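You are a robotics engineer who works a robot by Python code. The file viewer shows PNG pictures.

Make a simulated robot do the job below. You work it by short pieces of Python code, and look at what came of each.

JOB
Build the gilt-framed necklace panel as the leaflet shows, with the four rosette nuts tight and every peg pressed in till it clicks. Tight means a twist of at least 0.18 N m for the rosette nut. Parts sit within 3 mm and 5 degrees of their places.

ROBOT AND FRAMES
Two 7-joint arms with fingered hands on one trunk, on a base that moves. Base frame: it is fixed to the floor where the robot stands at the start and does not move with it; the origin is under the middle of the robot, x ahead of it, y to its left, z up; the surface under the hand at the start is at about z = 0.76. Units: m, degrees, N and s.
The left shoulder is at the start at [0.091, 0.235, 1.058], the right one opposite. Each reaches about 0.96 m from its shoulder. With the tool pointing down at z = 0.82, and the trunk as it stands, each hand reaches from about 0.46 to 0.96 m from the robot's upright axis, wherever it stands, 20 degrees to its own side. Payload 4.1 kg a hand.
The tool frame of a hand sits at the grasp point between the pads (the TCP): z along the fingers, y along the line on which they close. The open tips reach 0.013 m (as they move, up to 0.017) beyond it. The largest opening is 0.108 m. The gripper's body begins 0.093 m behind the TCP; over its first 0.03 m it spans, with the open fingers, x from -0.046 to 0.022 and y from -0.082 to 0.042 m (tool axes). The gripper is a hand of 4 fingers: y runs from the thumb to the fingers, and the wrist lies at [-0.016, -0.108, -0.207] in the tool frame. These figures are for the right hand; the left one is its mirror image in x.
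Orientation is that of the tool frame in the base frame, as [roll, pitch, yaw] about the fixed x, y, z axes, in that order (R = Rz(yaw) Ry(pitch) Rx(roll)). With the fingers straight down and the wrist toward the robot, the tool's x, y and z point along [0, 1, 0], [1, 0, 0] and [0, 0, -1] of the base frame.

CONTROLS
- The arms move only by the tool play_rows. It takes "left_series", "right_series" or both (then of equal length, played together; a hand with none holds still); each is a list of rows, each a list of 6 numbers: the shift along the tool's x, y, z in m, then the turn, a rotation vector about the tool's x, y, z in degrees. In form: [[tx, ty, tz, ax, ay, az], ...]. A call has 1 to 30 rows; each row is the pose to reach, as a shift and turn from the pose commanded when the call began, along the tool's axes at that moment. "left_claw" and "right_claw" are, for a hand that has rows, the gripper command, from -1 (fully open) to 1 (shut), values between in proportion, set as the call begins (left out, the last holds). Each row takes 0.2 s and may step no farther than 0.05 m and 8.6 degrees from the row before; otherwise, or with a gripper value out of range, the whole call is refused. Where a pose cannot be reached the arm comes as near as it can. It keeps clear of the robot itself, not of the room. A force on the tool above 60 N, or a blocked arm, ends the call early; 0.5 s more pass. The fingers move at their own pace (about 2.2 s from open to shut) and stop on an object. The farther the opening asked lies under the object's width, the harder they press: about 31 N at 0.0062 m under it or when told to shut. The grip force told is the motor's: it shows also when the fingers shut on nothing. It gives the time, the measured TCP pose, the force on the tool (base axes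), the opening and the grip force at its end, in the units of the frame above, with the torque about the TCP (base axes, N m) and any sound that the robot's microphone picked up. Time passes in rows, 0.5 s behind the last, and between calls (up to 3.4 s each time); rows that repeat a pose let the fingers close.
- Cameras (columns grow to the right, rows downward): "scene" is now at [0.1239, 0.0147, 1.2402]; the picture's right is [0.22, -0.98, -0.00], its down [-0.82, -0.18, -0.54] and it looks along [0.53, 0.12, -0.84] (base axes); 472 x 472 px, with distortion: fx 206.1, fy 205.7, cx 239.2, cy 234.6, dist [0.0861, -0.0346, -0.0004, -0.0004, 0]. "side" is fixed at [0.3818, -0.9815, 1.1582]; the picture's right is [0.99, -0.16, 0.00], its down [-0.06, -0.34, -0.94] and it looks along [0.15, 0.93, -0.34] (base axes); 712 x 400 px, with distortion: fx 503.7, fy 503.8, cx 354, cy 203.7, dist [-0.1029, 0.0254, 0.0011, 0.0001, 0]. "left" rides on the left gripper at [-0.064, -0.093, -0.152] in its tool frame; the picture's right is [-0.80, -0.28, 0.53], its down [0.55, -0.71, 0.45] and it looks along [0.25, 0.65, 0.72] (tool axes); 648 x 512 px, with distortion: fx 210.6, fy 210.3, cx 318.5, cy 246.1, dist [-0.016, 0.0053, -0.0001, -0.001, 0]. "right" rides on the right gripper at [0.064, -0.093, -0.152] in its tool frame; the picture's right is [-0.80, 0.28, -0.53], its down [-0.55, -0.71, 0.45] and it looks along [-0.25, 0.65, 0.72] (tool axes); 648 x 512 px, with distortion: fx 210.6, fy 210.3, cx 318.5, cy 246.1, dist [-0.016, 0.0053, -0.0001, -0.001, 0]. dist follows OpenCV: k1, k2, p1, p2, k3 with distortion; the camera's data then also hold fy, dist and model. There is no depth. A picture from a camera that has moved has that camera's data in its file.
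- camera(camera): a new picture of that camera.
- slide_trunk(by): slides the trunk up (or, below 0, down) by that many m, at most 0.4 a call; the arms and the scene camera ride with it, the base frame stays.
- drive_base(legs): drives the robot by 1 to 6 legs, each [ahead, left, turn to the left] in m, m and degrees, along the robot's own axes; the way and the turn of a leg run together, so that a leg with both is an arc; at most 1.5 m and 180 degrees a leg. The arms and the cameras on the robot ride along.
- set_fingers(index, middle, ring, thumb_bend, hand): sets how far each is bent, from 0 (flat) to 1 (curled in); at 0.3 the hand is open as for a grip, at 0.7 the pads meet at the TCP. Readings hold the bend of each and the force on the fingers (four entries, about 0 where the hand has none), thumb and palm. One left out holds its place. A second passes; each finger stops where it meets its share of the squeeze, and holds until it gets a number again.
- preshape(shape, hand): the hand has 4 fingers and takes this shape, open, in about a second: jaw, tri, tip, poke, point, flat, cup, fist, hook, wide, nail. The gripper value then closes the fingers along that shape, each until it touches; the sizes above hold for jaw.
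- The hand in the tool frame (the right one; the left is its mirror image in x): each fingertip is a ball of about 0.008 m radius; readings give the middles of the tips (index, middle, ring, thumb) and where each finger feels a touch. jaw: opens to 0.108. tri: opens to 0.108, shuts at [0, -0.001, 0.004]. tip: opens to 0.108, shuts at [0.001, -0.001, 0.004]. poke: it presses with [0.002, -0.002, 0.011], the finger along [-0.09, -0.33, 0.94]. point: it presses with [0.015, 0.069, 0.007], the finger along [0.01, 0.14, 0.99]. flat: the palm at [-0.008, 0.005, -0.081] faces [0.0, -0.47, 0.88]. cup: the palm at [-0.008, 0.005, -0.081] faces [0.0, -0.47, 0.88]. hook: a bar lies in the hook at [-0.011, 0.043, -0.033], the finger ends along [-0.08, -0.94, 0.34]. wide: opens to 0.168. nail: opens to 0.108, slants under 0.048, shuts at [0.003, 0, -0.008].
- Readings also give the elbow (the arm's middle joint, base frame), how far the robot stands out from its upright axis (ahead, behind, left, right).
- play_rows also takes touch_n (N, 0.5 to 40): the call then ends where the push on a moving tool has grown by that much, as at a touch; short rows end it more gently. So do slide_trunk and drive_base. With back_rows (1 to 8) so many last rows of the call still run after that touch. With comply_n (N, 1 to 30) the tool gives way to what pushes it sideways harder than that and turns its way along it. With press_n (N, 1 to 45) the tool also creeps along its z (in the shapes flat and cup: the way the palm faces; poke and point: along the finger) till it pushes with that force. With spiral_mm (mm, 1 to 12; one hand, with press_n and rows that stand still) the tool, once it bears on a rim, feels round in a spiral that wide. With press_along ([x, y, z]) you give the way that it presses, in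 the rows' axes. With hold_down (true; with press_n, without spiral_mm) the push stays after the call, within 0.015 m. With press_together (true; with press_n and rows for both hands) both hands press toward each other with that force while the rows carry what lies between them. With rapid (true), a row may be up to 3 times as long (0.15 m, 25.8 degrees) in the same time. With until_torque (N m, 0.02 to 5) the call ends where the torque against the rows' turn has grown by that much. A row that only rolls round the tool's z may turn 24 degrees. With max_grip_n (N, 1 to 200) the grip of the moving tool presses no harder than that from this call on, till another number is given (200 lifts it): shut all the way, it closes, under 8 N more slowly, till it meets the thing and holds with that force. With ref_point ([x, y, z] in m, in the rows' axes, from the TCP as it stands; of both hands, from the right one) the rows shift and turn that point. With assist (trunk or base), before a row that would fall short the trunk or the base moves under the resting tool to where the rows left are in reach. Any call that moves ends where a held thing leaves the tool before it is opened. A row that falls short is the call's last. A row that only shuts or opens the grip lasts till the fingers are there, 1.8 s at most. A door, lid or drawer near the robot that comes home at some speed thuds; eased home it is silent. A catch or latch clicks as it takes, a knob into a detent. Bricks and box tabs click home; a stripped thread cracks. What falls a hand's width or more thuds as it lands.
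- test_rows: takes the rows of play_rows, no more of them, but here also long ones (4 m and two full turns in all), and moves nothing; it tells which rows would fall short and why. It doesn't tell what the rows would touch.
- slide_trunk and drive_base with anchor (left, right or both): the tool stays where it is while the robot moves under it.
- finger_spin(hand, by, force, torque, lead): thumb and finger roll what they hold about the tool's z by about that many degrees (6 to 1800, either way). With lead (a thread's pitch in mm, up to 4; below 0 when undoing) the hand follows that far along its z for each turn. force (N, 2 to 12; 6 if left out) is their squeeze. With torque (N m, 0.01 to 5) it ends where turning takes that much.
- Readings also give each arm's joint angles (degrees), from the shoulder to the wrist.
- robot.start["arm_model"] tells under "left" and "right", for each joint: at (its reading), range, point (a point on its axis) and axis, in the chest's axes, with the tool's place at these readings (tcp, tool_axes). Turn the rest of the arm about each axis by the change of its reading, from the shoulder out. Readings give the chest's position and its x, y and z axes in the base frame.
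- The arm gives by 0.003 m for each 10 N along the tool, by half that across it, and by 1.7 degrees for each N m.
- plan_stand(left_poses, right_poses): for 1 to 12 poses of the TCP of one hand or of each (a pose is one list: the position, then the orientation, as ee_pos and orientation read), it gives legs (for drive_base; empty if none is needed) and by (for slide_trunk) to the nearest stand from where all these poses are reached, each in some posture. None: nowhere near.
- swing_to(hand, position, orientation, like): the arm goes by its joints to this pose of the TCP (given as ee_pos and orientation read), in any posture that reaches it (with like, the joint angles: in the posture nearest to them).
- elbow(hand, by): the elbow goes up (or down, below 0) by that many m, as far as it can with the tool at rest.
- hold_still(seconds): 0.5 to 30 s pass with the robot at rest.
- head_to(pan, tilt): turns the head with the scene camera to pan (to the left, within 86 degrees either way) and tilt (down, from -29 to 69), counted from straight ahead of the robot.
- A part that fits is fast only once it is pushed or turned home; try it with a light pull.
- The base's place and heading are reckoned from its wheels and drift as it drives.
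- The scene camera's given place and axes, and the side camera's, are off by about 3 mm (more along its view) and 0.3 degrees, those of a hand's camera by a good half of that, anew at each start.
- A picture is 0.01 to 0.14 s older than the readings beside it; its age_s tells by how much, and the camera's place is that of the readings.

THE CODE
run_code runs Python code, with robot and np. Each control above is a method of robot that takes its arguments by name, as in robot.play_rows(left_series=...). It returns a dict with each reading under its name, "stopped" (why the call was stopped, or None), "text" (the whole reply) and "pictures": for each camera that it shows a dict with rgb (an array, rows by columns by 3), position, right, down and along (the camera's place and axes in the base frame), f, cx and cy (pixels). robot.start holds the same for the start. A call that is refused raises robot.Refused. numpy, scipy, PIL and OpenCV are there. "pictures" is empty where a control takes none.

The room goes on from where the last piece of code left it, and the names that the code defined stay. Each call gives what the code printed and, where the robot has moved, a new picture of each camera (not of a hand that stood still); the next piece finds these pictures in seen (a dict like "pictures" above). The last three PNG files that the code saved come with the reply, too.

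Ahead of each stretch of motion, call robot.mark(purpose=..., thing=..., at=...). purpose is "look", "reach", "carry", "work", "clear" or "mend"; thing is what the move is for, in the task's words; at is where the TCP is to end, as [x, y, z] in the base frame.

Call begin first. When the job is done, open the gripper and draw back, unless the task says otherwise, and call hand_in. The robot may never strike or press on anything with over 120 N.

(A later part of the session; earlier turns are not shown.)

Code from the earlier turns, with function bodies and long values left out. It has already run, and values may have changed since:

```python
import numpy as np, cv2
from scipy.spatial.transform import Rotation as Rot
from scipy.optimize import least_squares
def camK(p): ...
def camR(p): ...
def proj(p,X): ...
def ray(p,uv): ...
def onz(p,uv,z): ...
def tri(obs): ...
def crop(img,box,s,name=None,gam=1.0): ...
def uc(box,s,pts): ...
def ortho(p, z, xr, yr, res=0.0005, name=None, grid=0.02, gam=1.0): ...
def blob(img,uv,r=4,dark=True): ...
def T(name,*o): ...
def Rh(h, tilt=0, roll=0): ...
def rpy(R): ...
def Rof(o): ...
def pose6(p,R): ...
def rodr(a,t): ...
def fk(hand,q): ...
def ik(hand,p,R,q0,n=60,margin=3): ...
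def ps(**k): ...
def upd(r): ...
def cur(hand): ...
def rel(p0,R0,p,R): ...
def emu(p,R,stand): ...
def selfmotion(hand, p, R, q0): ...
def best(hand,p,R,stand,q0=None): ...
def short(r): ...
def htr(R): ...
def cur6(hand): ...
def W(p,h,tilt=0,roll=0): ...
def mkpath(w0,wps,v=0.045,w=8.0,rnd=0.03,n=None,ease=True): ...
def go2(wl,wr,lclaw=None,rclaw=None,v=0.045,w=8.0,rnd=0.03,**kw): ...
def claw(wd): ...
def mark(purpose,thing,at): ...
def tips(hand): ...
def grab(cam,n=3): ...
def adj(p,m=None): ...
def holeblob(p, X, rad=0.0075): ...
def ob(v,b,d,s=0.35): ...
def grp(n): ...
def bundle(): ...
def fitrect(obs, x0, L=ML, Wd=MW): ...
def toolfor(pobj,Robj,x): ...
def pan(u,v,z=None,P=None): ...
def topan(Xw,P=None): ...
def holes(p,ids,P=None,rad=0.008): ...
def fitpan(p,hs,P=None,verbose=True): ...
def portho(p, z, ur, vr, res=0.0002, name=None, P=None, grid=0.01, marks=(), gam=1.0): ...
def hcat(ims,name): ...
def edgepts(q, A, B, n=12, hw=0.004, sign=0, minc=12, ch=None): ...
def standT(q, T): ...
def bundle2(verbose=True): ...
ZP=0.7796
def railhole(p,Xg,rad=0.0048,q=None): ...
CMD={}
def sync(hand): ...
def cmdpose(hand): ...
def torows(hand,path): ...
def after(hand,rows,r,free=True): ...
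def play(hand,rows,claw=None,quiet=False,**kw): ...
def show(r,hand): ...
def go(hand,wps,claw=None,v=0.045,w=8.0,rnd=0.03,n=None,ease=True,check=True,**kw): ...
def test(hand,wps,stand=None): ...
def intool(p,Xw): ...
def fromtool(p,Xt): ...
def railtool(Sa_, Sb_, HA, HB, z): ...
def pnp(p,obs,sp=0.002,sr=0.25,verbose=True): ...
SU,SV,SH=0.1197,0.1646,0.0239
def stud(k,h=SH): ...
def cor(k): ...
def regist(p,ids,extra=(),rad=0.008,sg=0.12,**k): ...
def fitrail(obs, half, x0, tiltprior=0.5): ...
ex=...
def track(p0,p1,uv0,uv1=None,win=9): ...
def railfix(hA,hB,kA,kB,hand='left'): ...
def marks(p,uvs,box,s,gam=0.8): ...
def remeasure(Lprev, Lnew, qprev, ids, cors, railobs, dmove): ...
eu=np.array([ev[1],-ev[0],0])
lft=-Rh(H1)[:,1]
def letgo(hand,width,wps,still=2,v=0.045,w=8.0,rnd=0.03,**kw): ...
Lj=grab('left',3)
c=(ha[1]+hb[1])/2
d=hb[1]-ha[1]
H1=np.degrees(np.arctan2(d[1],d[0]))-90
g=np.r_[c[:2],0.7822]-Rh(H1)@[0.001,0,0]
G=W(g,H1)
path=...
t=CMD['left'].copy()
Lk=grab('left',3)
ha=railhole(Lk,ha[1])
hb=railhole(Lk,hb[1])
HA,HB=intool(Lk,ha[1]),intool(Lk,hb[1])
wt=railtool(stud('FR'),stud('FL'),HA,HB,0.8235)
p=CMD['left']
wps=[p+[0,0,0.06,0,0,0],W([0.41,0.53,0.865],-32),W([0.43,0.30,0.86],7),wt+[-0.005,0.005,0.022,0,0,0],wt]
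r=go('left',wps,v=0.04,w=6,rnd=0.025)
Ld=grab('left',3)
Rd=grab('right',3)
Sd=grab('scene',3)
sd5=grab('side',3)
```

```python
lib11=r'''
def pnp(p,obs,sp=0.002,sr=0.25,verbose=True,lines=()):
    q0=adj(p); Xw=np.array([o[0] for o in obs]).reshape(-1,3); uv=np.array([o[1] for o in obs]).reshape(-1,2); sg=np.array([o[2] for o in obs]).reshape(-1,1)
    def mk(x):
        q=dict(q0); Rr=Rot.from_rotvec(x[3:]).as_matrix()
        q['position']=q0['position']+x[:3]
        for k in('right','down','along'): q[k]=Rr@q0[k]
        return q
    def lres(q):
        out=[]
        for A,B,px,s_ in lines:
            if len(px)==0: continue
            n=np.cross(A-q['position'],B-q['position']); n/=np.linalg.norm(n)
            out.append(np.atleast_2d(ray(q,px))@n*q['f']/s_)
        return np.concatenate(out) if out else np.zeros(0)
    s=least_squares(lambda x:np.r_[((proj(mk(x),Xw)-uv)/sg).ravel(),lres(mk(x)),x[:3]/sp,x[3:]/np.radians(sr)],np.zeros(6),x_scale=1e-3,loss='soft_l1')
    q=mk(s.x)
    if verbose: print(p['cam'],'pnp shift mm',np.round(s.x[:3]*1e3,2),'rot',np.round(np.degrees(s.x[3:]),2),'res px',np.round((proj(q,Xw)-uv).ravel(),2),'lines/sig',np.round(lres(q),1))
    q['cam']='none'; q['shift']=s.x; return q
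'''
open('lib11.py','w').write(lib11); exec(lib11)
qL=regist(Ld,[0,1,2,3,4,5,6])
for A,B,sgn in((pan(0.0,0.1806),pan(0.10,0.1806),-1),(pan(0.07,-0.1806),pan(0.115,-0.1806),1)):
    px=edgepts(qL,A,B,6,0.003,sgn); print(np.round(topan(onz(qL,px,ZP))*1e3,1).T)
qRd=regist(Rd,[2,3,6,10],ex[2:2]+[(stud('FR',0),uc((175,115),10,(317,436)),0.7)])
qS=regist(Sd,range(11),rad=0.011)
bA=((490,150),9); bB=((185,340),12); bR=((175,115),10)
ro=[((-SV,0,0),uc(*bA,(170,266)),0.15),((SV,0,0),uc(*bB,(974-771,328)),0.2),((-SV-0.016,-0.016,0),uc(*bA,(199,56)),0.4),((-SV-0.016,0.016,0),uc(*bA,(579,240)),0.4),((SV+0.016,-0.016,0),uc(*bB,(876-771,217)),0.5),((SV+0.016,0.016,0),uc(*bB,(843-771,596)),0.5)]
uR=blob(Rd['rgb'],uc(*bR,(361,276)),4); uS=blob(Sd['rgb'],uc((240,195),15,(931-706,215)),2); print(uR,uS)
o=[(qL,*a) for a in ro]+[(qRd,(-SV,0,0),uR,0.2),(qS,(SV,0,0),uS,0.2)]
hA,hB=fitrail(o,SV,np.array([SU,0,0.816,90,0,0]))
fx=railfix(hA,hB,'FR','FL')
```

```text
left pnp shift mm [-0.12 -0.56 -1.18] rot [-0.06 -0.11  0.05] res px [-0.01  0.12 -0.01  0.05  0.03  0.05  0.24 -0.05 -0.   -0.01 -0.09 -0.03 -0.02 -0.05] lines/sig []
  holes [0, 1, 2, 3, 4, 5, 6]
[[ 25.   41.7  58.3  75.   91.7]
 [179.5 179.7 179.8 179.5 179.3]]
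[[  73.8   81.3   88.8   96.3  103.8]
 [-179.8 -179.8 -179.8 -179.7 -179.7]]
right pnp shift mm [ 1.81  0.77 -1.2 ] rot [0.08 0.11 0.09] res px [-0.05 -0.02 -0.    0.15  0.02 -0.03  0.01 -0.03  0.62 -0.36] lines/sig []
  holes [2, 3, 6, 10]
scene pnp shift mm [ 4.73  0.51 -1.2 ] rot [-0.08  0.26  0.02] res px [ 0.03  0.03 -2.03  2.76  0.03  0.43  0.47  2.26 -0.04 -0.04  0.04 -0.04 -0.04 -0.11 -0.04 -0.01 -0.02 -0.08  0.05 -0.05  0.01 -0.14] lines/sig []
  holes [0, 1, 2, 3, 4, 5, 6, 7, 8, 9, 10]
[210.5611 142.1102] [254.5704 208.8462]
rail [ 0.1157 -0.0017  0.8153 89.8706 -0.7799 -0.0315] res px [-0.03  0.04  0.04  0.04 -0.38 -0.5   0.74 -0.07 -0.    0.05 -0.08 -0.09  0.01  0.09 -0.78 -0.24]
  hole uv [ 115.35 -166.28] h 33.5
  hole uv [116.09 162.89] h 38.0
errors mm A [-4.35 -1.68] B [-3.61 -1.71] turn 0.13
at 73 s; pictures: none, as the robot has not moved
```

```python
qS=regist(Sd,[0,4,5,6,7,8,9,10],rad=0.011)
o=[(qL,*a) for a in ro]+[(qRd,(-SV,0,0),uR,0.2),(qS,(SV,0,0),uS,0.2)]
hA,hB=fitrail(o,SV,np.array([SU,0,0.816,90,-0.5,0]))
fx=railfix(hA,hB,'FR','FL'); fx[5]=-np.degrees((hB[2]-hA[2])/(2*SV)); fx[2]=ZP+0.0355-(hA[2]+hB[2])/2; print(fx)
r=go('left',[CMD['left']+fx],n=3)
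def farmeas():
    global Ld,Rd,Sd,qL,qRd,qS
    Ld=grab('left',3); Rd=grab('right',3); Sd=grab('scene',3)
    qL=regist(Ld,[0,1,2,3,4,5,6]); qRd=regist(Rd,[2,3,6,10],[(stud('FR',0),uc((175,115),10,(317,436)),0.7)]); qS=regist(Sd,[0,4,5,6,7,8,9,10],rad=0.011)
    uR=blob(Rd['rgb'],proj(qRd,stud('FR',0.0355)),4); uS=blob(Sd['rgb'],proj(qS,stud('FL',0.0355)),2)
    o=[(qL,*a) for a in ro]+[(qRd,(-SV,0,0),uR,0.2),(qS,(SV,0,0),uS,0.2)]
    hA,hB=fitrail(o,SV,np.array([SU,0,0.815,90,0,0]))
    hcat([marks(Ld,[a[1] for a in ro],(490,150,575,225),6),marks(Ld,[a[1] for a in ro],(185,340,250,400),8),marks(Rd,[uR],(190,125,235,170),10),marks(Sd,[uS],(245,200,270,222),18)],'a.png')
    return railfix(hA,hB,'FR','FL')
fx=farmeas()
```

```text
scene pnp shift mm [ 1.77 -0.06 -1.87] rot [-0.06  0.04  0.12] res px [ 0.08  0.12 -0.02  0.02  0.04  0.04 -0.05 -0.   -0.03 -0.02 -0.02 -0.06  0.04  0.   -0.02 -0.07] lines/sig []
  holes [0, 4, 5, 6, 7, 8, 9, 10]
rail [ 0.1157 -0.0017  0.8153 89.8718 -0.7851 -0.0307] res px [-0.03  0.04  0.04  0.03 -0.38 -0.5   0.73 -0.07 -0.01  0.04 -0.08 -0.09  0.02  0.1  -0.66 -0.17]
  hole uv [ 115.35 -166.29] h 33.5
  hole uv [116.09 162.88] h 38.0
errors mm A [-4.35 -1.69] B [-3.61 -1.72] turn 0.13
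[ 0.0035  0.0025 -0.0002  0.1282  0.     -0.7851]
t=75.3 left pose [ 0.5076  0.1571  0.8206 12.7993  0.4    -0.2   ] err mm [-3.4 -2.4 -2.7] F [0.2, -0.1, -1.3] T [0.02, -0.02, -0.02] w 0.0286 grip 13.9 stopped: None
    {'left_touch': [[-0.0106, 0.0161, 0.0039], [0.0098, 0.0162, 0.0038], None, [0.0011, -0.0162, 0.0031]]}
left pnp shift mm [-0.34  0.94 -1.57] rot [-0.04 -0.06  0.11] res px [ 0.01  0.12  0.    0.08  0.05  0.05  0.16 -0.08 -0.05 -0.01 -0.08 -0.02 -0.02 -0.06] lines/sig []
  holes [0, 1, 2, 3, 4, 5, 6]
right pnp shift mm [ 1.47  0.94 -1.38] rot [0.05 0.05 0.07] res px [-0.01 -0.02 -0.02  0.08 -0.   -0.    0.01 -0.03  0.52 -0.5 ] lines/sig []
  holes [2, 3, 6, 10]
scene pnp shift mm [ 1.43 -0.1  -1.58] rot [-0.04  0.03  0.1 ] res px [ 0.07  0.07 -0.02  0.04  0.03  0.02 -0.04  0.   -0.01 -0.01 -0.02 -0.07  0.04  0.01 -0.02 -0.05] lines/sig []
  holes [0, 4, 5, 6, 7, 8, 9, 10]
rail [ 0.1211  0.0008  0.814  90.4795 -0.6163  0.0949] res px [-0.01  0.09  0.03 -0.01 -0.45 -0.26  0.46  0.02 -0.11  0.01 -0.15 -0.06  0.64 -0.1  -0.32  0.06]
  hole uv [ 122.44 -163.75] h 32.6
  hole uv [119.69 165.42] h 36.2
errors mm A [2.74 0.85] B [-0.01  0.82] turn -0.48
at 75 s; pictures: scene, left, side, a.png
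```

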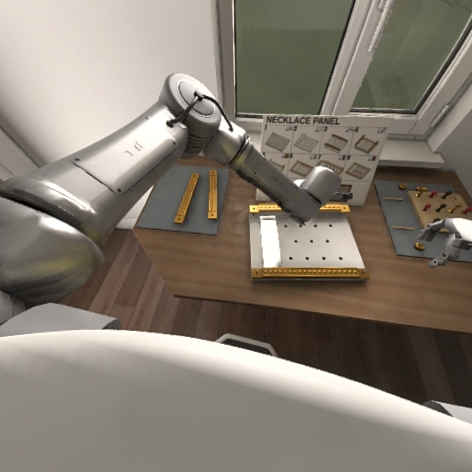

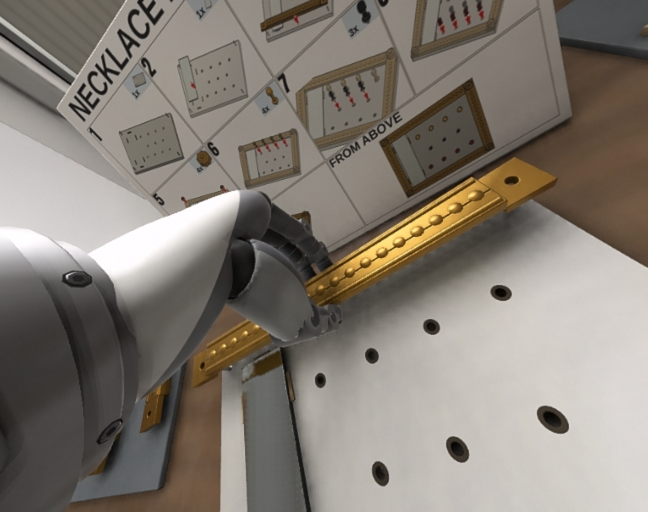

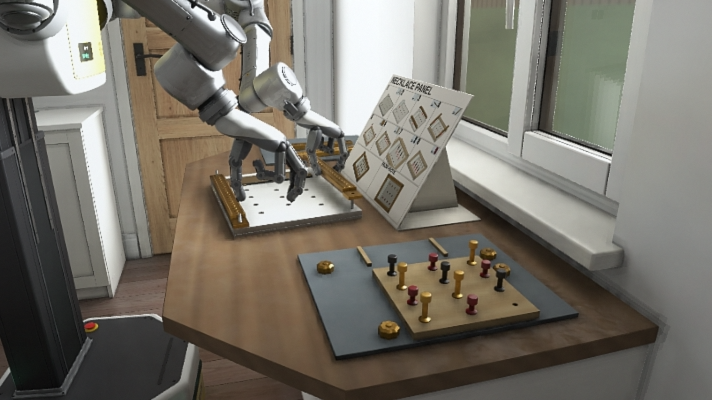

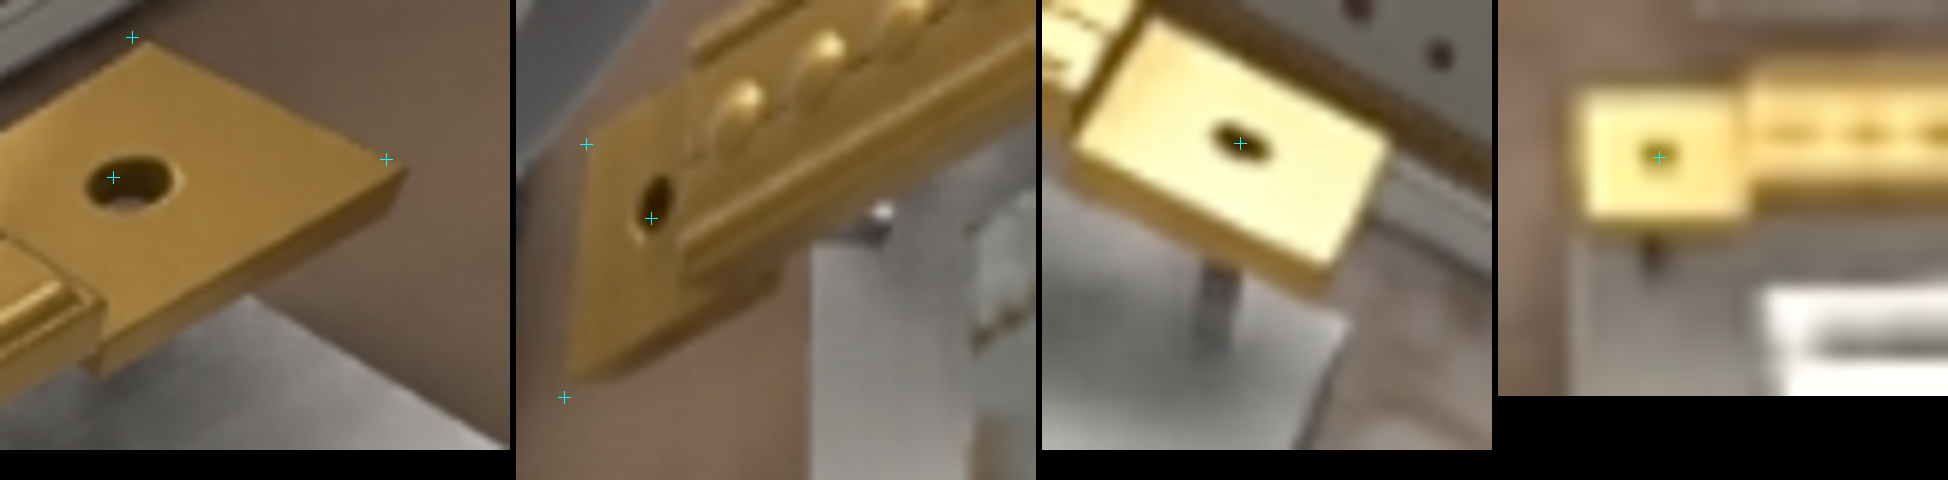

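```python
def darkc(p,uv,r,frac=0.5):
    g=p['rgb'][...,0].astype(np.float32); u,v=uv
    for it in range(3):
        t=np.arange(-r,r+1e-6,0.125,dtype=np.float32); A,B=np.meshgrid(t,t)
        im=cv2.remap(g,(A+u).astype(np.float32),(B+v).astype(np.float32),cv2.INTER_CUBIC)
        rr=np.hypot(A,B); bg=np.median(im[(rr>r*0.85)&(rr<r)]); lo=np.percentile(im[rr<r*0.7],8)
        m=((im<lo+frac*(bg-lo))&(rr<r)).astype(np.uint8)
        n,lab=cv2.connectedComponents(m); k=np.argmax(np.bincount(lab[m>0]))
        pts=np.argwhere(lab==k)[:,::-1].astype(np.int32); hull=cv2.convexHull(pts); Mo=cv2.moments(hull)
        u+=Mo['m10']/Mo['m00']*0.125-r; v+=Mo['m01']/Mo['m00']*0.125-r
    return np.array([u,v])
b6=((490,150),6); b8=((185,340),8)
ro=[((-SV,0,0),uc(*b6,(130,183)),0.15),((SV,0,0),darkc(Ld,uc(*b8,(657-516,204)),5),0.2),((-SV-0.016,-0.016,0),uc(*b6,(148,40)),0.4),((-SV-0.016,0.016,0),uc(*b6,(408,169)),0.4),((SV+0.016,-0.016,0),uc(*b8,(591-516,134)),0.6),((SV+0.016,0.016,0),uc(*b8,(569-516,378)),0.6)]
print(ro[0][1],darkc(Ld,ro[0][1],10),ro[1][1],uc(*b8,(657-516,204)))
uR=blob(Rd['rgb'],proj(qRd,stud('FR',0.0355)),4); uS=blob(Sd['rgb'],proj(qS,stud('FL',0.0355)),2)
qRd=regist(Rd,[2,3,6,10],[(cor('FR'),uc((190,125),10,(1352-1042,320)),0.3),(stud('FR'),uc((195,135),20,(922-636,213)),0.3)])
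o=[(qL,*a) for a in ro]+[(qRd,(-SV,0,0),uR,0.2),(qS,(SV,0,0),uS,0.2)]
hA,hB=fitrail(o,SV,np.array([SU,0,0.8145,90,-0.3,0]))
fx=railfix(hA,hB,'FR','FL')
print('stud FL base seen',topan(onz(qL,uc(*b8,(878-516,226)),ZP))*1e3, (proj(qL,stud('FL',0))+0.5-[185,340])*8+[516,0])
hcat([marks(Ld,[proj(qL,stud('FL',0)),proj(qL,stud('FL',0.01)),proj(qL,hB)],(185,340,250,400),12),marks(Ld,[proj(qL,stud('FR',0)),proj(qL,stud('FR',0.01)),proj(qL,hA)],(480,160,550,230),11,gam=0.6)],'a.png')
```

```text
[511.1667 180.    ] [511.0741 179.961 ] [202.0809 365.0705] [202.125 365.   ]
right pnp shift mm [ 1.42  1.   -1.08] rot [0.01 0.05 0.08] res px [-0.02 -0.01 -0.05  0.11 -0.    0.01  0.02 -0.05  0.15 -0.12  0.28 -0.02] lines/sig []
  holes [2, 3, 6, 10]
rail [ 0.1208  0.0011  0.8141 89.7443 -0.2915 -0.1644] res px [-0.11  0.04  0.    0.04  0.15 -0.42  0.51 -0.21  0.08 -0.45  0.02  0.26 -0.01  0.19 -0.42 -0.19]
  hole uv [ 120.09 -163.49] h 33.7
  hole uv [121.56 165.71] h 35.4
errors mm A [0.39 1.11] B [1.86 1.11] turn 0.26
stud FL base seen [119.3073 164.4335] [877.1993 223.6456]
at 75 s; pictures: a.png
```

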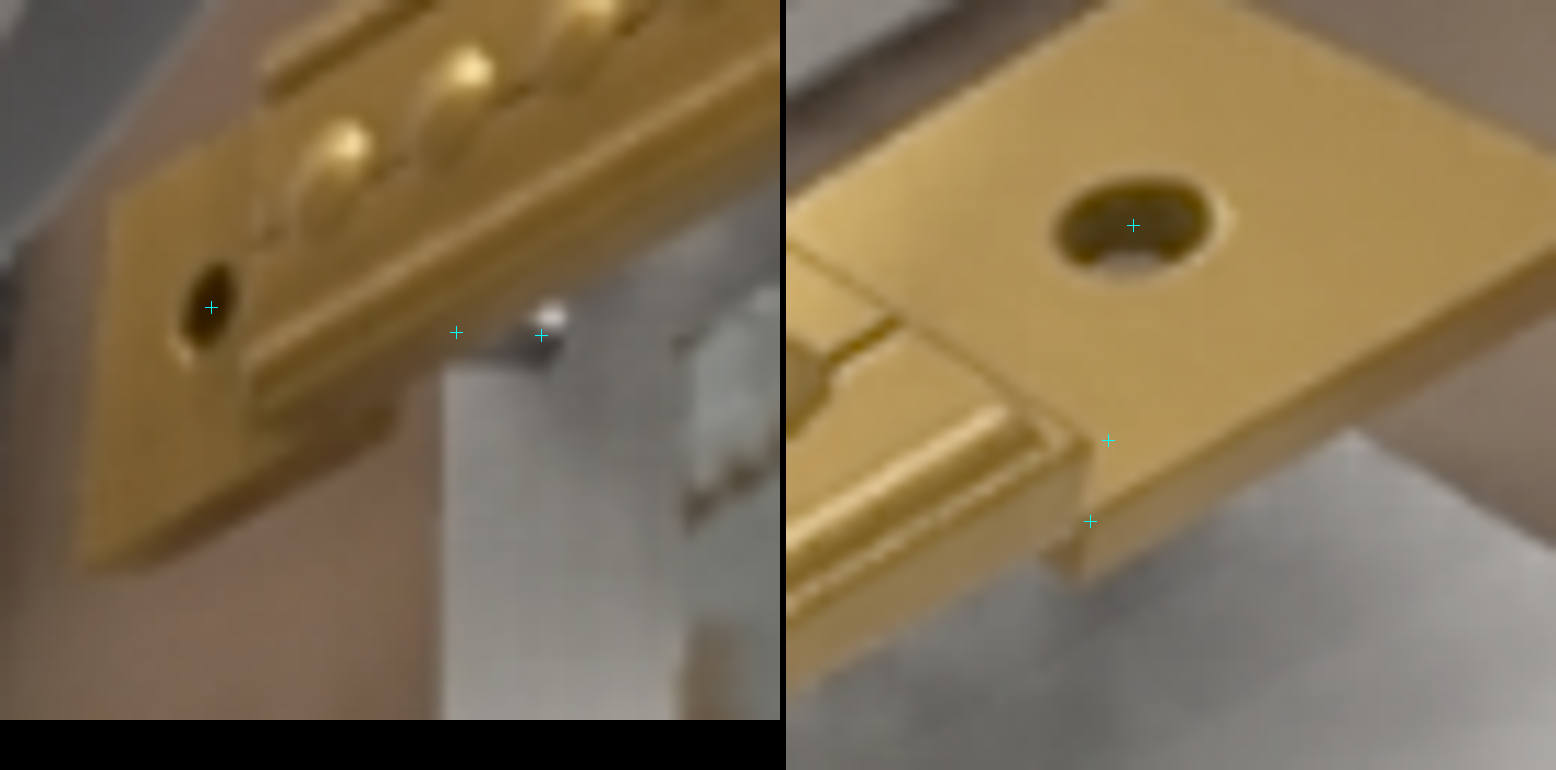

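```python
t=CMD['left']+fx*[1.15,1.15,0,1,0,0]; t[5]-=0.2
r=play('left',torows('left',[t,t-[0,0,0.001,0,0,0],t-[0,0,0.004,0,0,0],t-[0,0,0.008,0,0,0],t-[0,0,0.011,0,0,0]]),touch_n=4)
Lf=grab('left',3); Rf=grab('right',2); Sf=grab('scene',2)
hcat([marks(Lf,[a[1] for a in ro],(490,150,575,225),6),marks(Lf,[a[1] for a in ro],(185,340,250,400),8),marks(Rf,[uR],(190,125,235,170),10),marks(Sf,[uS],(245,200,270,222),18)],'a.png')
```

```text
t=76.8 left pose [ 0.5093  0.1584  0.8127 12.6983  0.4    -0.5   ] err mm [-0.7  0.5  0.4] F [-1.2, 0.4, -1.6] T [0.03, 0.0, 0.0] w 0.0285 grip 14.1 stopped: None
    {'left_touch': [[-0.0098, 0.0159, 0.0037], [0.0084, 0.0159, 0.0038], None, [0.0008, -0.0164, 0.0026]]}
at 77 s; pictures: scene, left, side, a.png
```

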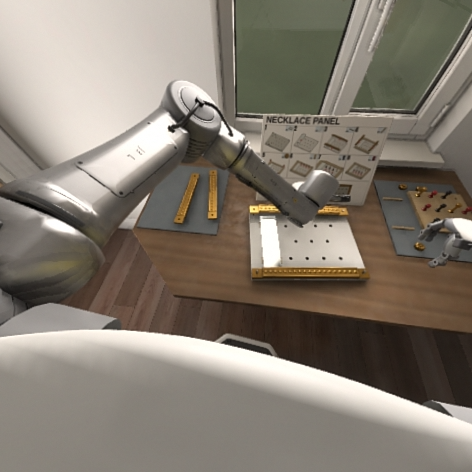

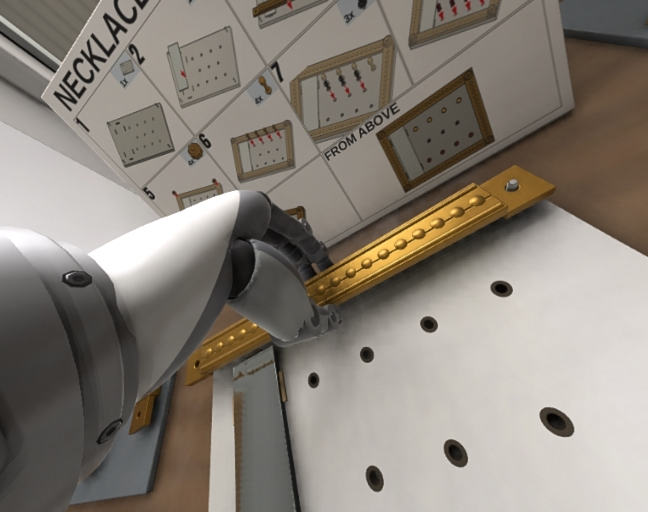

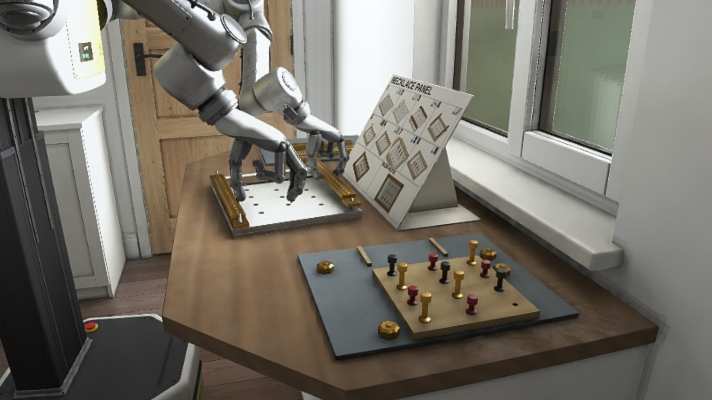

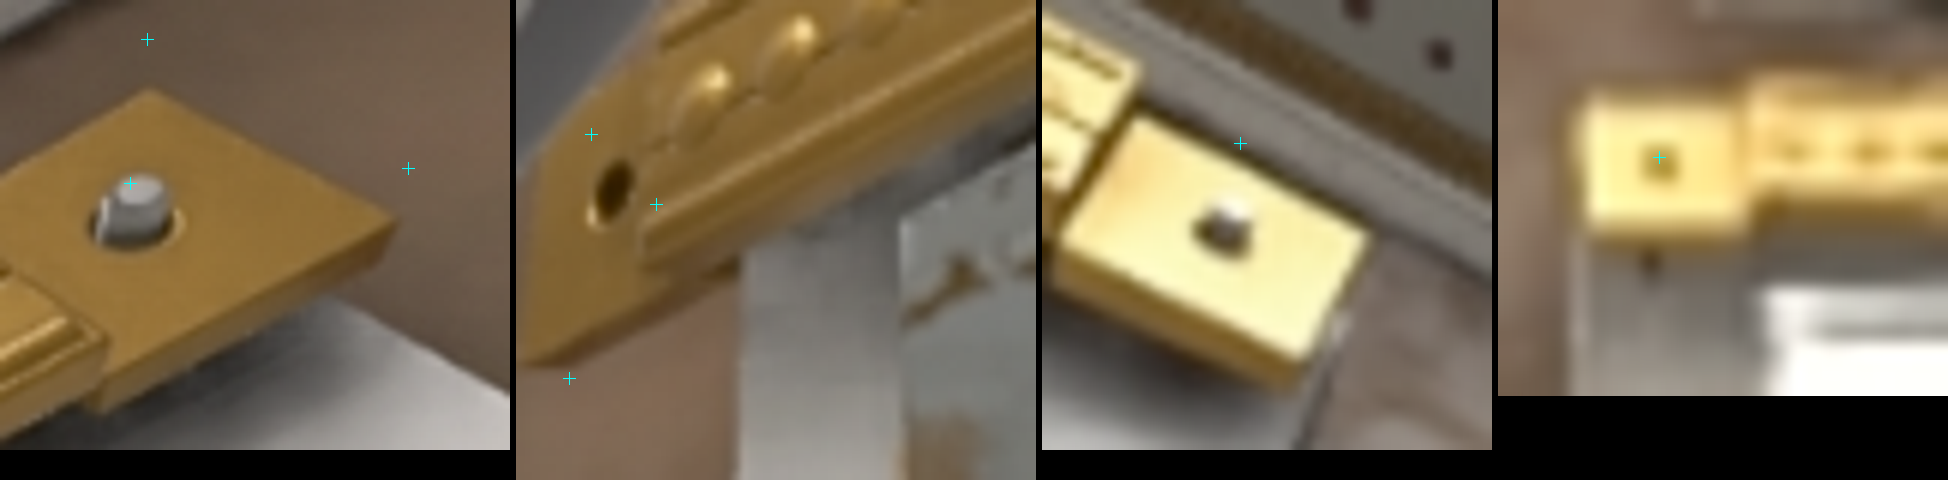

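```python
qL=regist(Lf,[0,1,2,3,4,5,6]); qS=regist(Sf,[0,4,5,6,7,8,9,10],rad=0.011)
uB=darkc(Lf,uc(*b8,(613-516,189)),5); uS=blob(Sf['rgb'],uS,2)
o=[(qL,(-SV,0,0),uc(*b6,(133,223)),0.4),(qL,(SV,0,0),uB,0.2),(qL,(-SV-0.016,-0.016,0),uc(*b6,(151,86)),0.4),(qL,(-SV-0.016,0.016,0),uc(*b6,(400,219)),0.4),(qRd,(-SV-0.016,-0.016,0),uc((190,125),10,(1371-1042,236)),0.3),(qRd,(-SV-0.016,0.016,0),uc((190,125),10,(1301-1042,361)),0.3),(qS,(SV,0,0),uS,0.2)]
hA,hB=fitrail(o,SV,np.array([SU,0,0.8053,90,-2.2,0]),tiltprior=2)
fx=railfix(hA,hB,'FR','FL')
print('stud FR top',topan(onz(qL,uc(*b6,(140,188)),ZP+SH))*1e3)
print('B on the stud top plane',[np.round(topan(onz(qL,uB,ZP+SH+d))*1e3,1) for d in(0.007,0.008,0.009)],topan(onz(qS,uS,ZP+SH+0.008))*1e3)
```

```text
left pnp shift mm [ 0.25  0.63 -1.25] rot [-0.15 -0.09  0.07] res px [ 0.01  0.15  0.05  0.06  0.03  0.04  0.12 -0.1  -0.05 -0.02 -0.07 -0.01 -0.03 -0.04] lines/sig []
  holes [0, 1, 2, 3, 4, 5, 6]
scene pnp shift mm [ 1.08 -0.04 -1.22] rot [-0.04  0.02  0.11] res px [ 0.04  0.04 -0.02  0.07  0.03  0.03 -0.01 -0.01 -0.01 -0.01 -0.01 -0.07  0.03  0.02 -0.04 -0.06] lines/sig []
  holes [0, 4, 5, 6, 7, 8, 9, 10]
rail [ 0.1207  0.0007  0.8038 89.2819 -2.1726  0.1668] res px [-0.41  0.24 -0.03 -0.03 -0.07 -0.19  0.37 -0.1  -0.18 -0.06  0.4   0.31 -0.4   0.09]
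  hole uv [ 118.62 -163.8 ] h 18.0
  hole uv [122.74 165.14] h 30.5
errors mm A [-1.08  0.8 ] B [3.04 0.54] turn 0.72
stud FR top [ 118.9046 -164.2975]
B on the stud top plane [array([122.4, 164.4]), array([121.8, 162.9]), array([121.2, 161.4])] [121.9582 163.7811]
at 77 s; pictures: none, as the robot has not moved
```

```python
t0=CMD['left'].copy(); t=t0.copy(); t[:3]+=-0.0014*eu; t[3]+=0.6
path=[(t0+t)/2,t,t+[0,0,-0.001,0,0,-0.4],t+[0,0,-0.002,0,0,-0.8]]
r=play('left',torows('left',path),touch_n=4)
Lg=grab('left',3); Sg=grab('scene',2)
hcat([marks(Lg,[a[1] for a in ro],(490,150,575,225),6),marks(Lg,[uB],(175,340,250,400),8),marks(Sg,[uS],(245,200,270,222),18)],'a.png')
```

```text
t=78.1 left pose [ 0.5067  0.1571  0.8086 13.5     0.     -1.4   ] err mm [-2.  -0.5 -1.7] F [0.0, 0.3, -0.8] T [0.03, 0.01, -0.1] w 0.0284 grip 13.6 stopped: None
    {'left_touch': [[-0.0093, 0.0163, 0.0043], [0.0092, 0.0168, 0.0031], None, [0.0008, -0.0166, 0.0025]]}
at 78 s; pictures: scene, side, a.png
```

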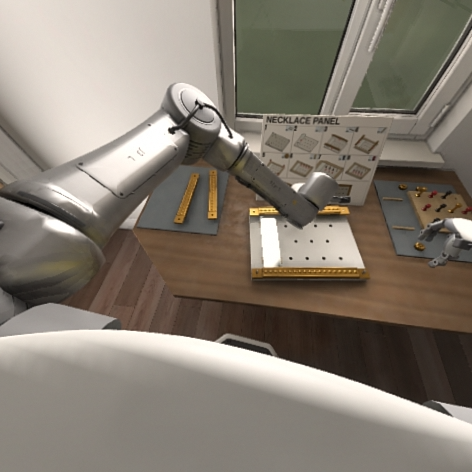

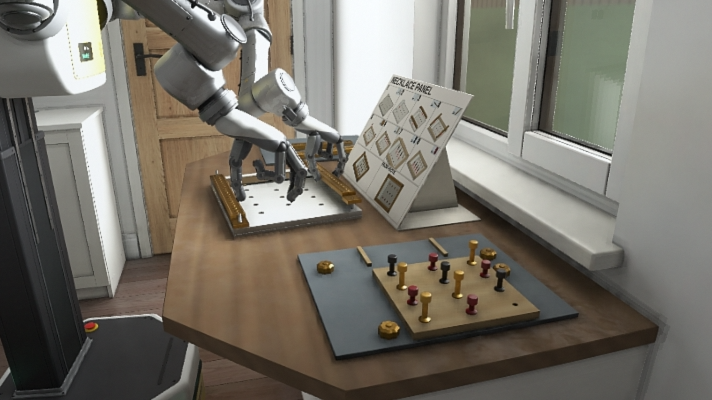

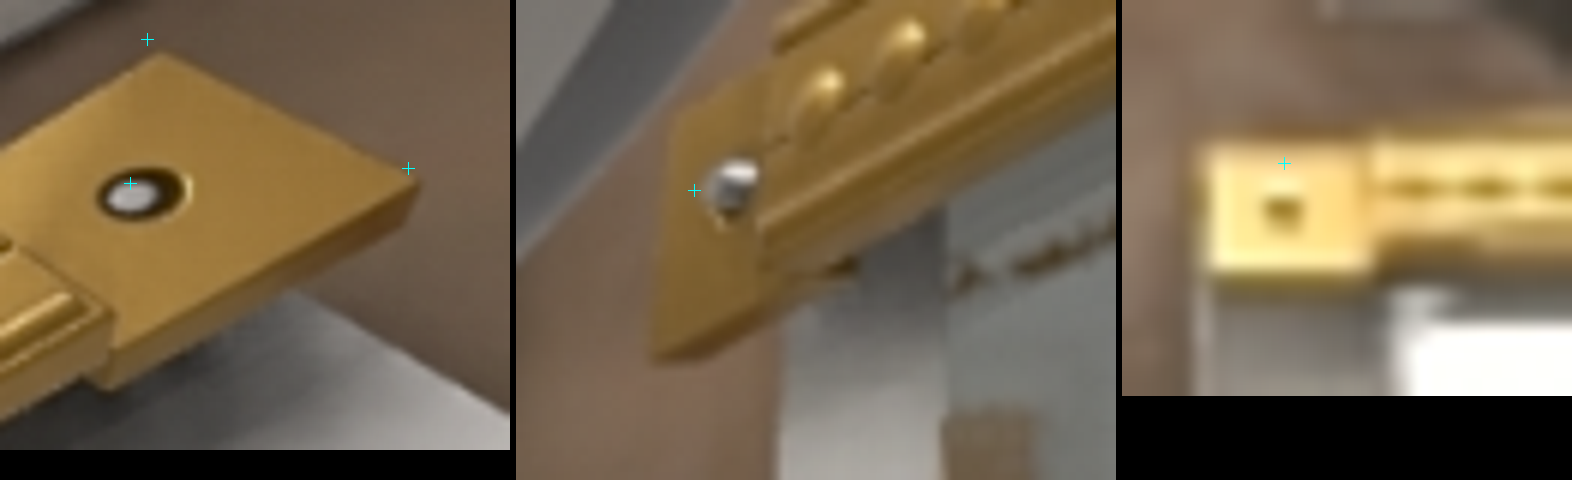

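```python
t=CMD['left'].copy(); t[3]-=0.25; t[5]+=0.6; t[:3]+=0.0004*eu
path=[t+[0,0,-z,0,0,0] for z in(0.003,0.007,0.011,0.014,0.017,0.019)]
mark('carry','long rail',t-[0,0,0.016,0,0,0])
r=play('left',torows('left',path),touch_n=5)
Lh=grab('left',3); Rh_=grab('right',2); sd6=grab('side',3)
hcat([marks(Lh,[],(480,145,575,235),6),marks(Lh,[],(175,330,260,400),8),marks(Rh_,[],(175,125,235,185),9)],'a.png')
```

```text
t=80.0 left pose [ 0.5077  0.1577  0.7926 13.4     0.     -0.8   ] err mm [0. 0. 0.] F [1.1, 0.6, 0.4] T [0.0, -0.06, -0.04] w 0.0291 grip 13.7 stopped: stopped in row 6 (left hand): the force on the tool changed by as much as was asked; the commanded pose now lies on the row's line, as far along as the tool got
    {'left_touch': [[-0.0089, 0.0158, 0.0037], [0.0084, 0.0157, 0.0046], None, [0.0008, -0.0157, 0.0018]]}
at 80 s; pictures: scene, left, side, a.png
```

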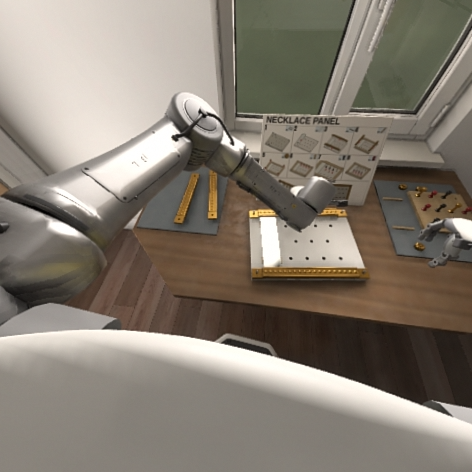

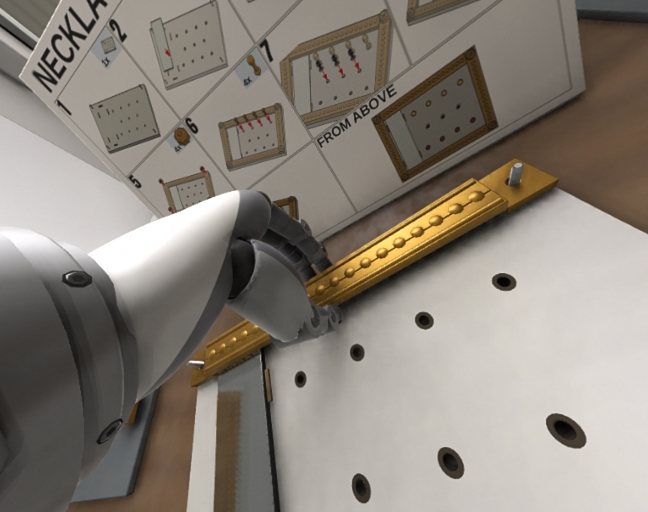

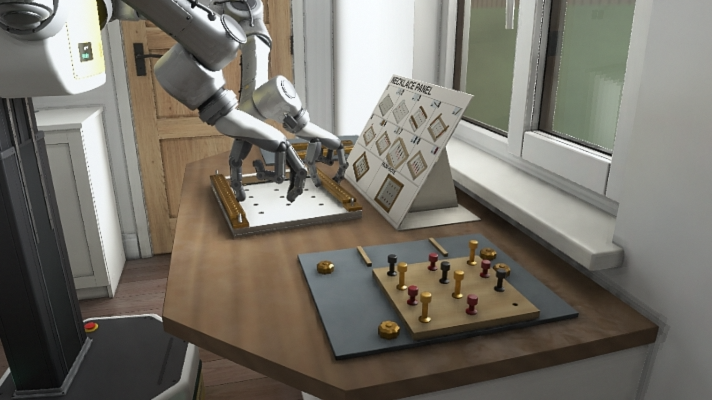

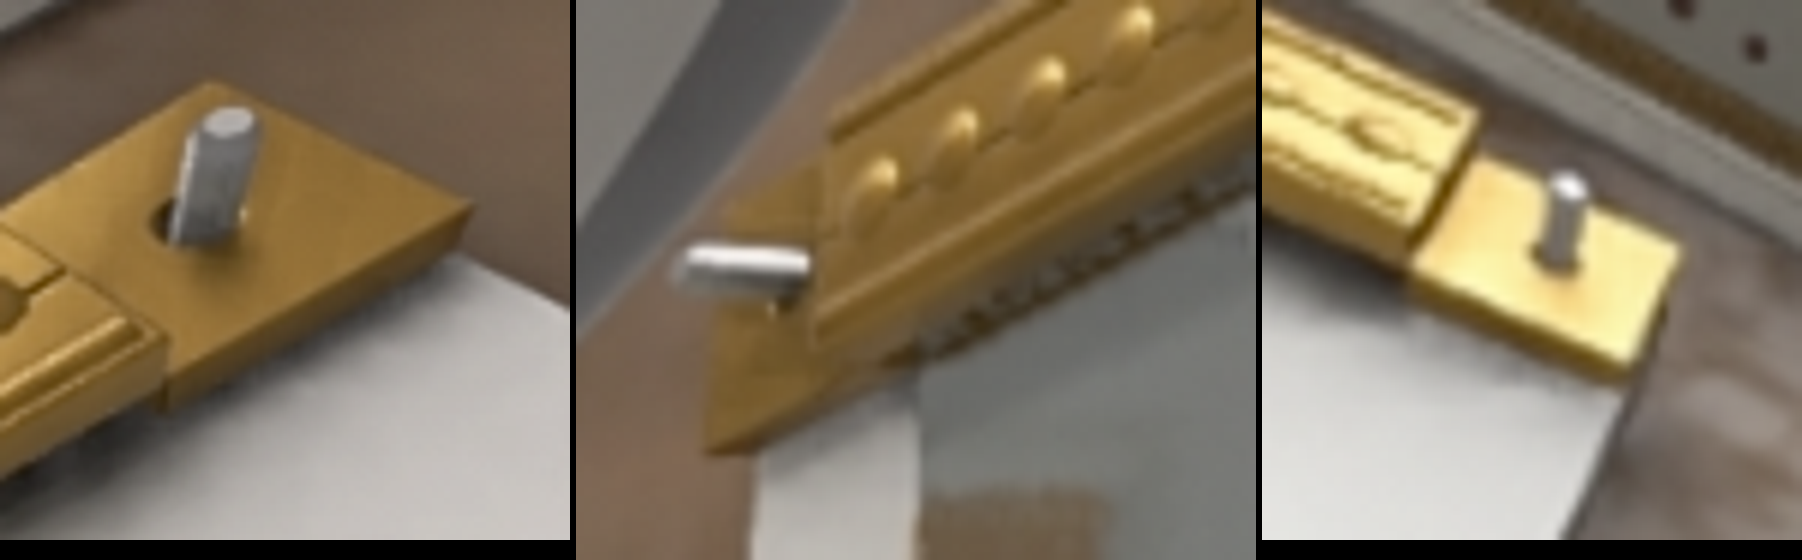

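```python
p=CMD['left']
mark('clear','long rail',p+[0,0,0.04,0,0,0])
r=letgo('left',0.056,[p+[-0.003,0,0.04,0,0,0]],v=0.03)
S1c=np.array([0.551,0.5045,0.7832]); HS=15.5-90
mark('reach','short rail',S1c+[0,0,0.035])
r=go('left',[W([0.46,0.33,0.875],-30),W(S1c+[-0.01,-0.02,0.07],HS+4),W(S1c+[0,0,0.035],HS)],rnd=0.03)
print(r['left_joint angles'])
Li=grab('left',3); Rq=grab('right',3)
ha=railhole(Li,[0.436,0.4725,0.783]); hb=railhole(Li,[0.6665,0.5365,0.783]); print(ha,hb,np.linalg.norm(ha[1]-hb[1]))
hcat([ortho(adj(Li),0.783,(0.40,0.71),(0.42,0.66),0.0004,gam=0.8),marks(Rq,[],(175,125,235,185),9)],'a.png')
```

```text
t=82.7 left pose [ 0.5044  0.1576  0.8324 13.5     0.     -0.8   ] err mm [-0.3 -0.1 -0.2] F [-0.6, 0.1, -0.1] T [0.03, -0.02, 0.02] w 0.0561 grip 0.0 stopped: None
t=85.7 left pose [  0.5508   0.5036   0.8186 -74.4      0.      -0.3   ] err mm [-0.2 -0.9  0.4] F [0.5, -0.4, 0.4] T [0.02, -0.03, -0.03] w 0.0561 grip 0.1 stopped: None
[83.6, 50.6, -131.5, 68.0, 9.3, 36.5, 69.3]
(array([456.0298, 234.2207]), array([0.4377, 0.4731, 0.783 ]), np.float32(0.0074568363)) (array([253.3428, 351.5054]), array([0.6684, 0.5363, 0.783 ]), np.float32(0.008053063)) 0.2391715943633641
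at 86 s; pictures: scene, left, side, a.png
```

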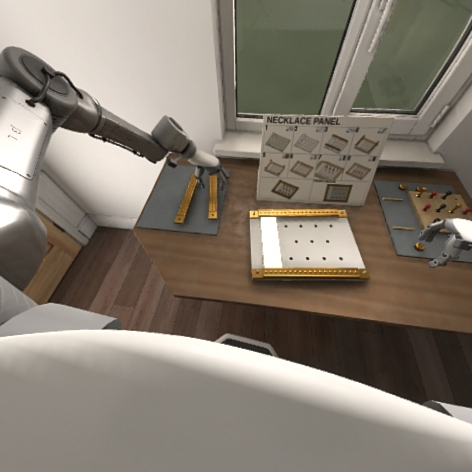

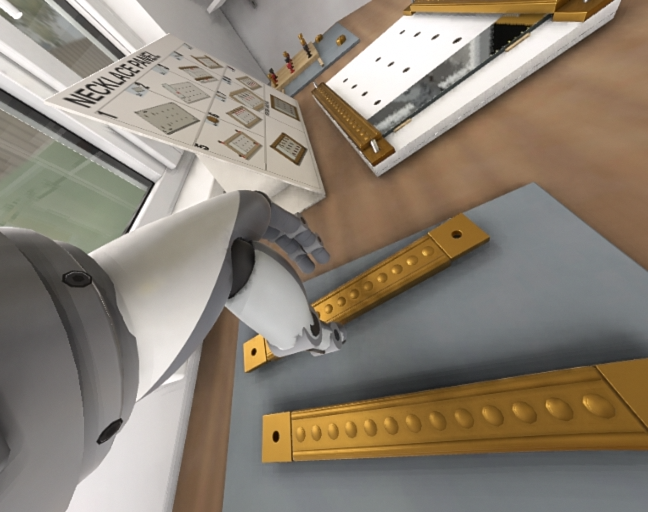

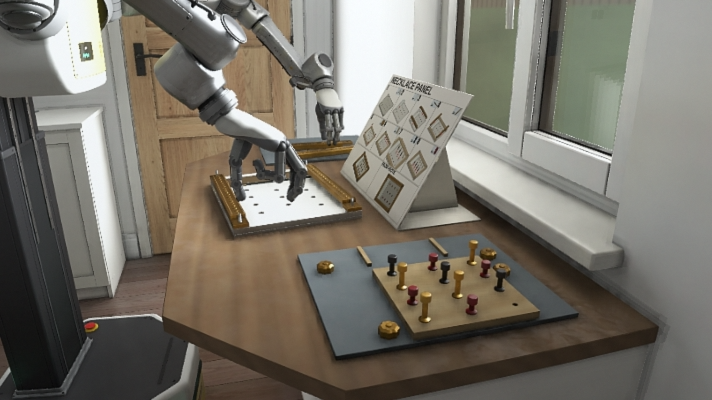

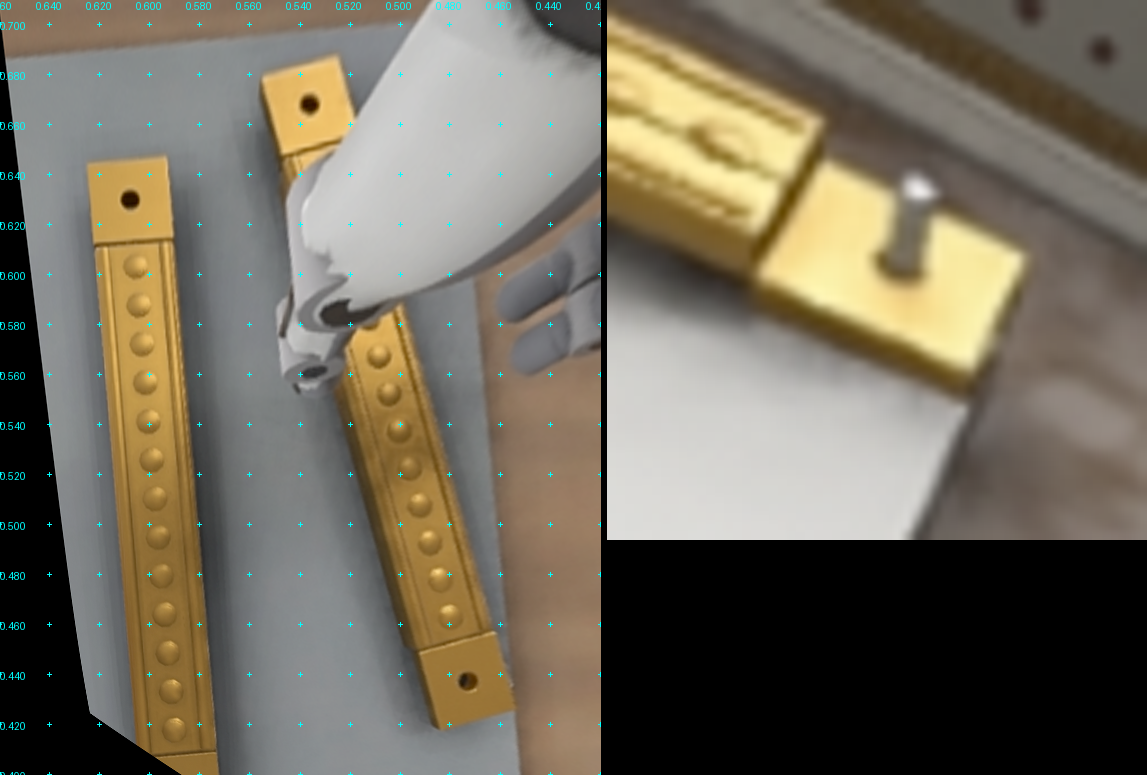

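```python
c=(ha[1]+hb[1])/2; d=hb[1]-ha[1]; HS=np.degrees(np.arctan2(d[1],d[0]))-90
g=np.r_[c[:2],0.7825]-Rh(HS)@[0.001,0,0]
mark('reach','short rail',g)
r=go('left',[W(g,HS)],v=0.02)
r=play('left',[[0]*6],claw=1,max_grip_n=14)
Lk=grab('left',3)
ha=railhole(Lk,ha[1]); hb=railhole(Lk,hb[1]); print(ha,hb,np.linalg.norm(ha[1]-hb[1]))
HA,HB=intool(Lk,ha[1]),intool(Lk,hb[1]); print(HA,HB)
ok=0.025<r['left_width']<0.033 and all(r['left_touch'][i] is not None for i in(0,1,3))
wt=railtool(stud('NR'),stud('FR'),HA,HB,ZP+0.0385+(HA[2]+HB[2])/2); print(wt)
if ok:
    p=CMD['left']
    wps=[p+[0,0,0.06,0,0,0],W([0.41,0.42,0.86],-77),W([0.395,0.12,0.855],-77),wt+[0,0.005,0.02,0,0,0],wt]
    mark('carry','short rail',wt-[0,0,0.022,0,0,0])
    r=go('left',wps,v=0.04,w=6,rnd=0.025)
    print(r['left_fingertips'],r['left_joint angles'])
    Ld=grab('left',3); Rd=grab('right',3); Sd=grab('scene',3); sd5=grab('side',3)
    hcat([crop(Ld['rgb'],(425,175,525,255),8,gam=0.8),crop(Ld['rgb'],(205,325,280,385),11,gam=0.7)],'a.png')
    hcat([crop(Rd['rgb'],(175,115,245,185),10,gam=0.8),crop(Rd['rgb'],(70,280,165,350),10,gam=0.8)],'b.png')
```

```text
t=86.7 left pose [  0.5535   0.5031   0.7812 -74.9     -0.      -0.3   ] err mm [ 1.4 -1.4 -1.3] F [0.1, -0.5, 0.9] T [-0.01, -0.03, 0.01] w 0.0561 grip 0.0 stopped: None
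t=88.4 left pose [  0.5534   0.5034   0.7811 -74.7      0.      -0.2   ] err mm [ 1.3 -1.1 -1.4] F [0.7, -0.5, 0.0] T [-0.02, -0.02, -0.01] w 0.0279 grip 13.5 stopped: None
    {'left_mean force': [-0.21, 0.01, 0.15], 'left_touch': [[-0.0097, 0.0125, 0.004], [0.0084, 0.013, 0.0041], None, [0.0016, -0.0198, 0.0032]]}
(array([455.7381, 208.2841]), array([0.436 , 0.4735, 0.783 ]), np.float32(0.007682752)) (array([227.0967, 351.0554]), array([0.6684, 0.5388, 0.783 ]), np.float32(0.007922203)) 0.2413268985843654
[-0.1211 -0.0021 -0.0015] [ 0.1202 -0.0038 -0.0023]
[  0.4296  -0.0299   0.8162 -77.6369   0.       0.    ]
t=92.7 left pose [  0.43    -0.0315   0.8166 -77.8997  -0.1     -0.4   ] err mm [ 0.4 -1.6  0.4] F [-0.6, 0.7, -0.3] T [0.02, -0.05, -0.02] w 0.0257 grip 14.0 stopped: None
    {'left_touch': [[-0.0104, 0.0126, 0.0039], [0.0093, 0.0132, 0.004], None, [0.0017, -0.0189, 0.0029]]}
[[-0.0097, 0.0185, 0.0037], [0.0089, 0.018, 0.0042], [0.0277, -0.0051, -0.0711], [0.0024, -0.0241, 0.003]] [99.3, -2.9, -132.5, 62.4, 19.4, 10.4, 102.0]
at 93 s; pictures: scene, left, side, a.png, b.png
```

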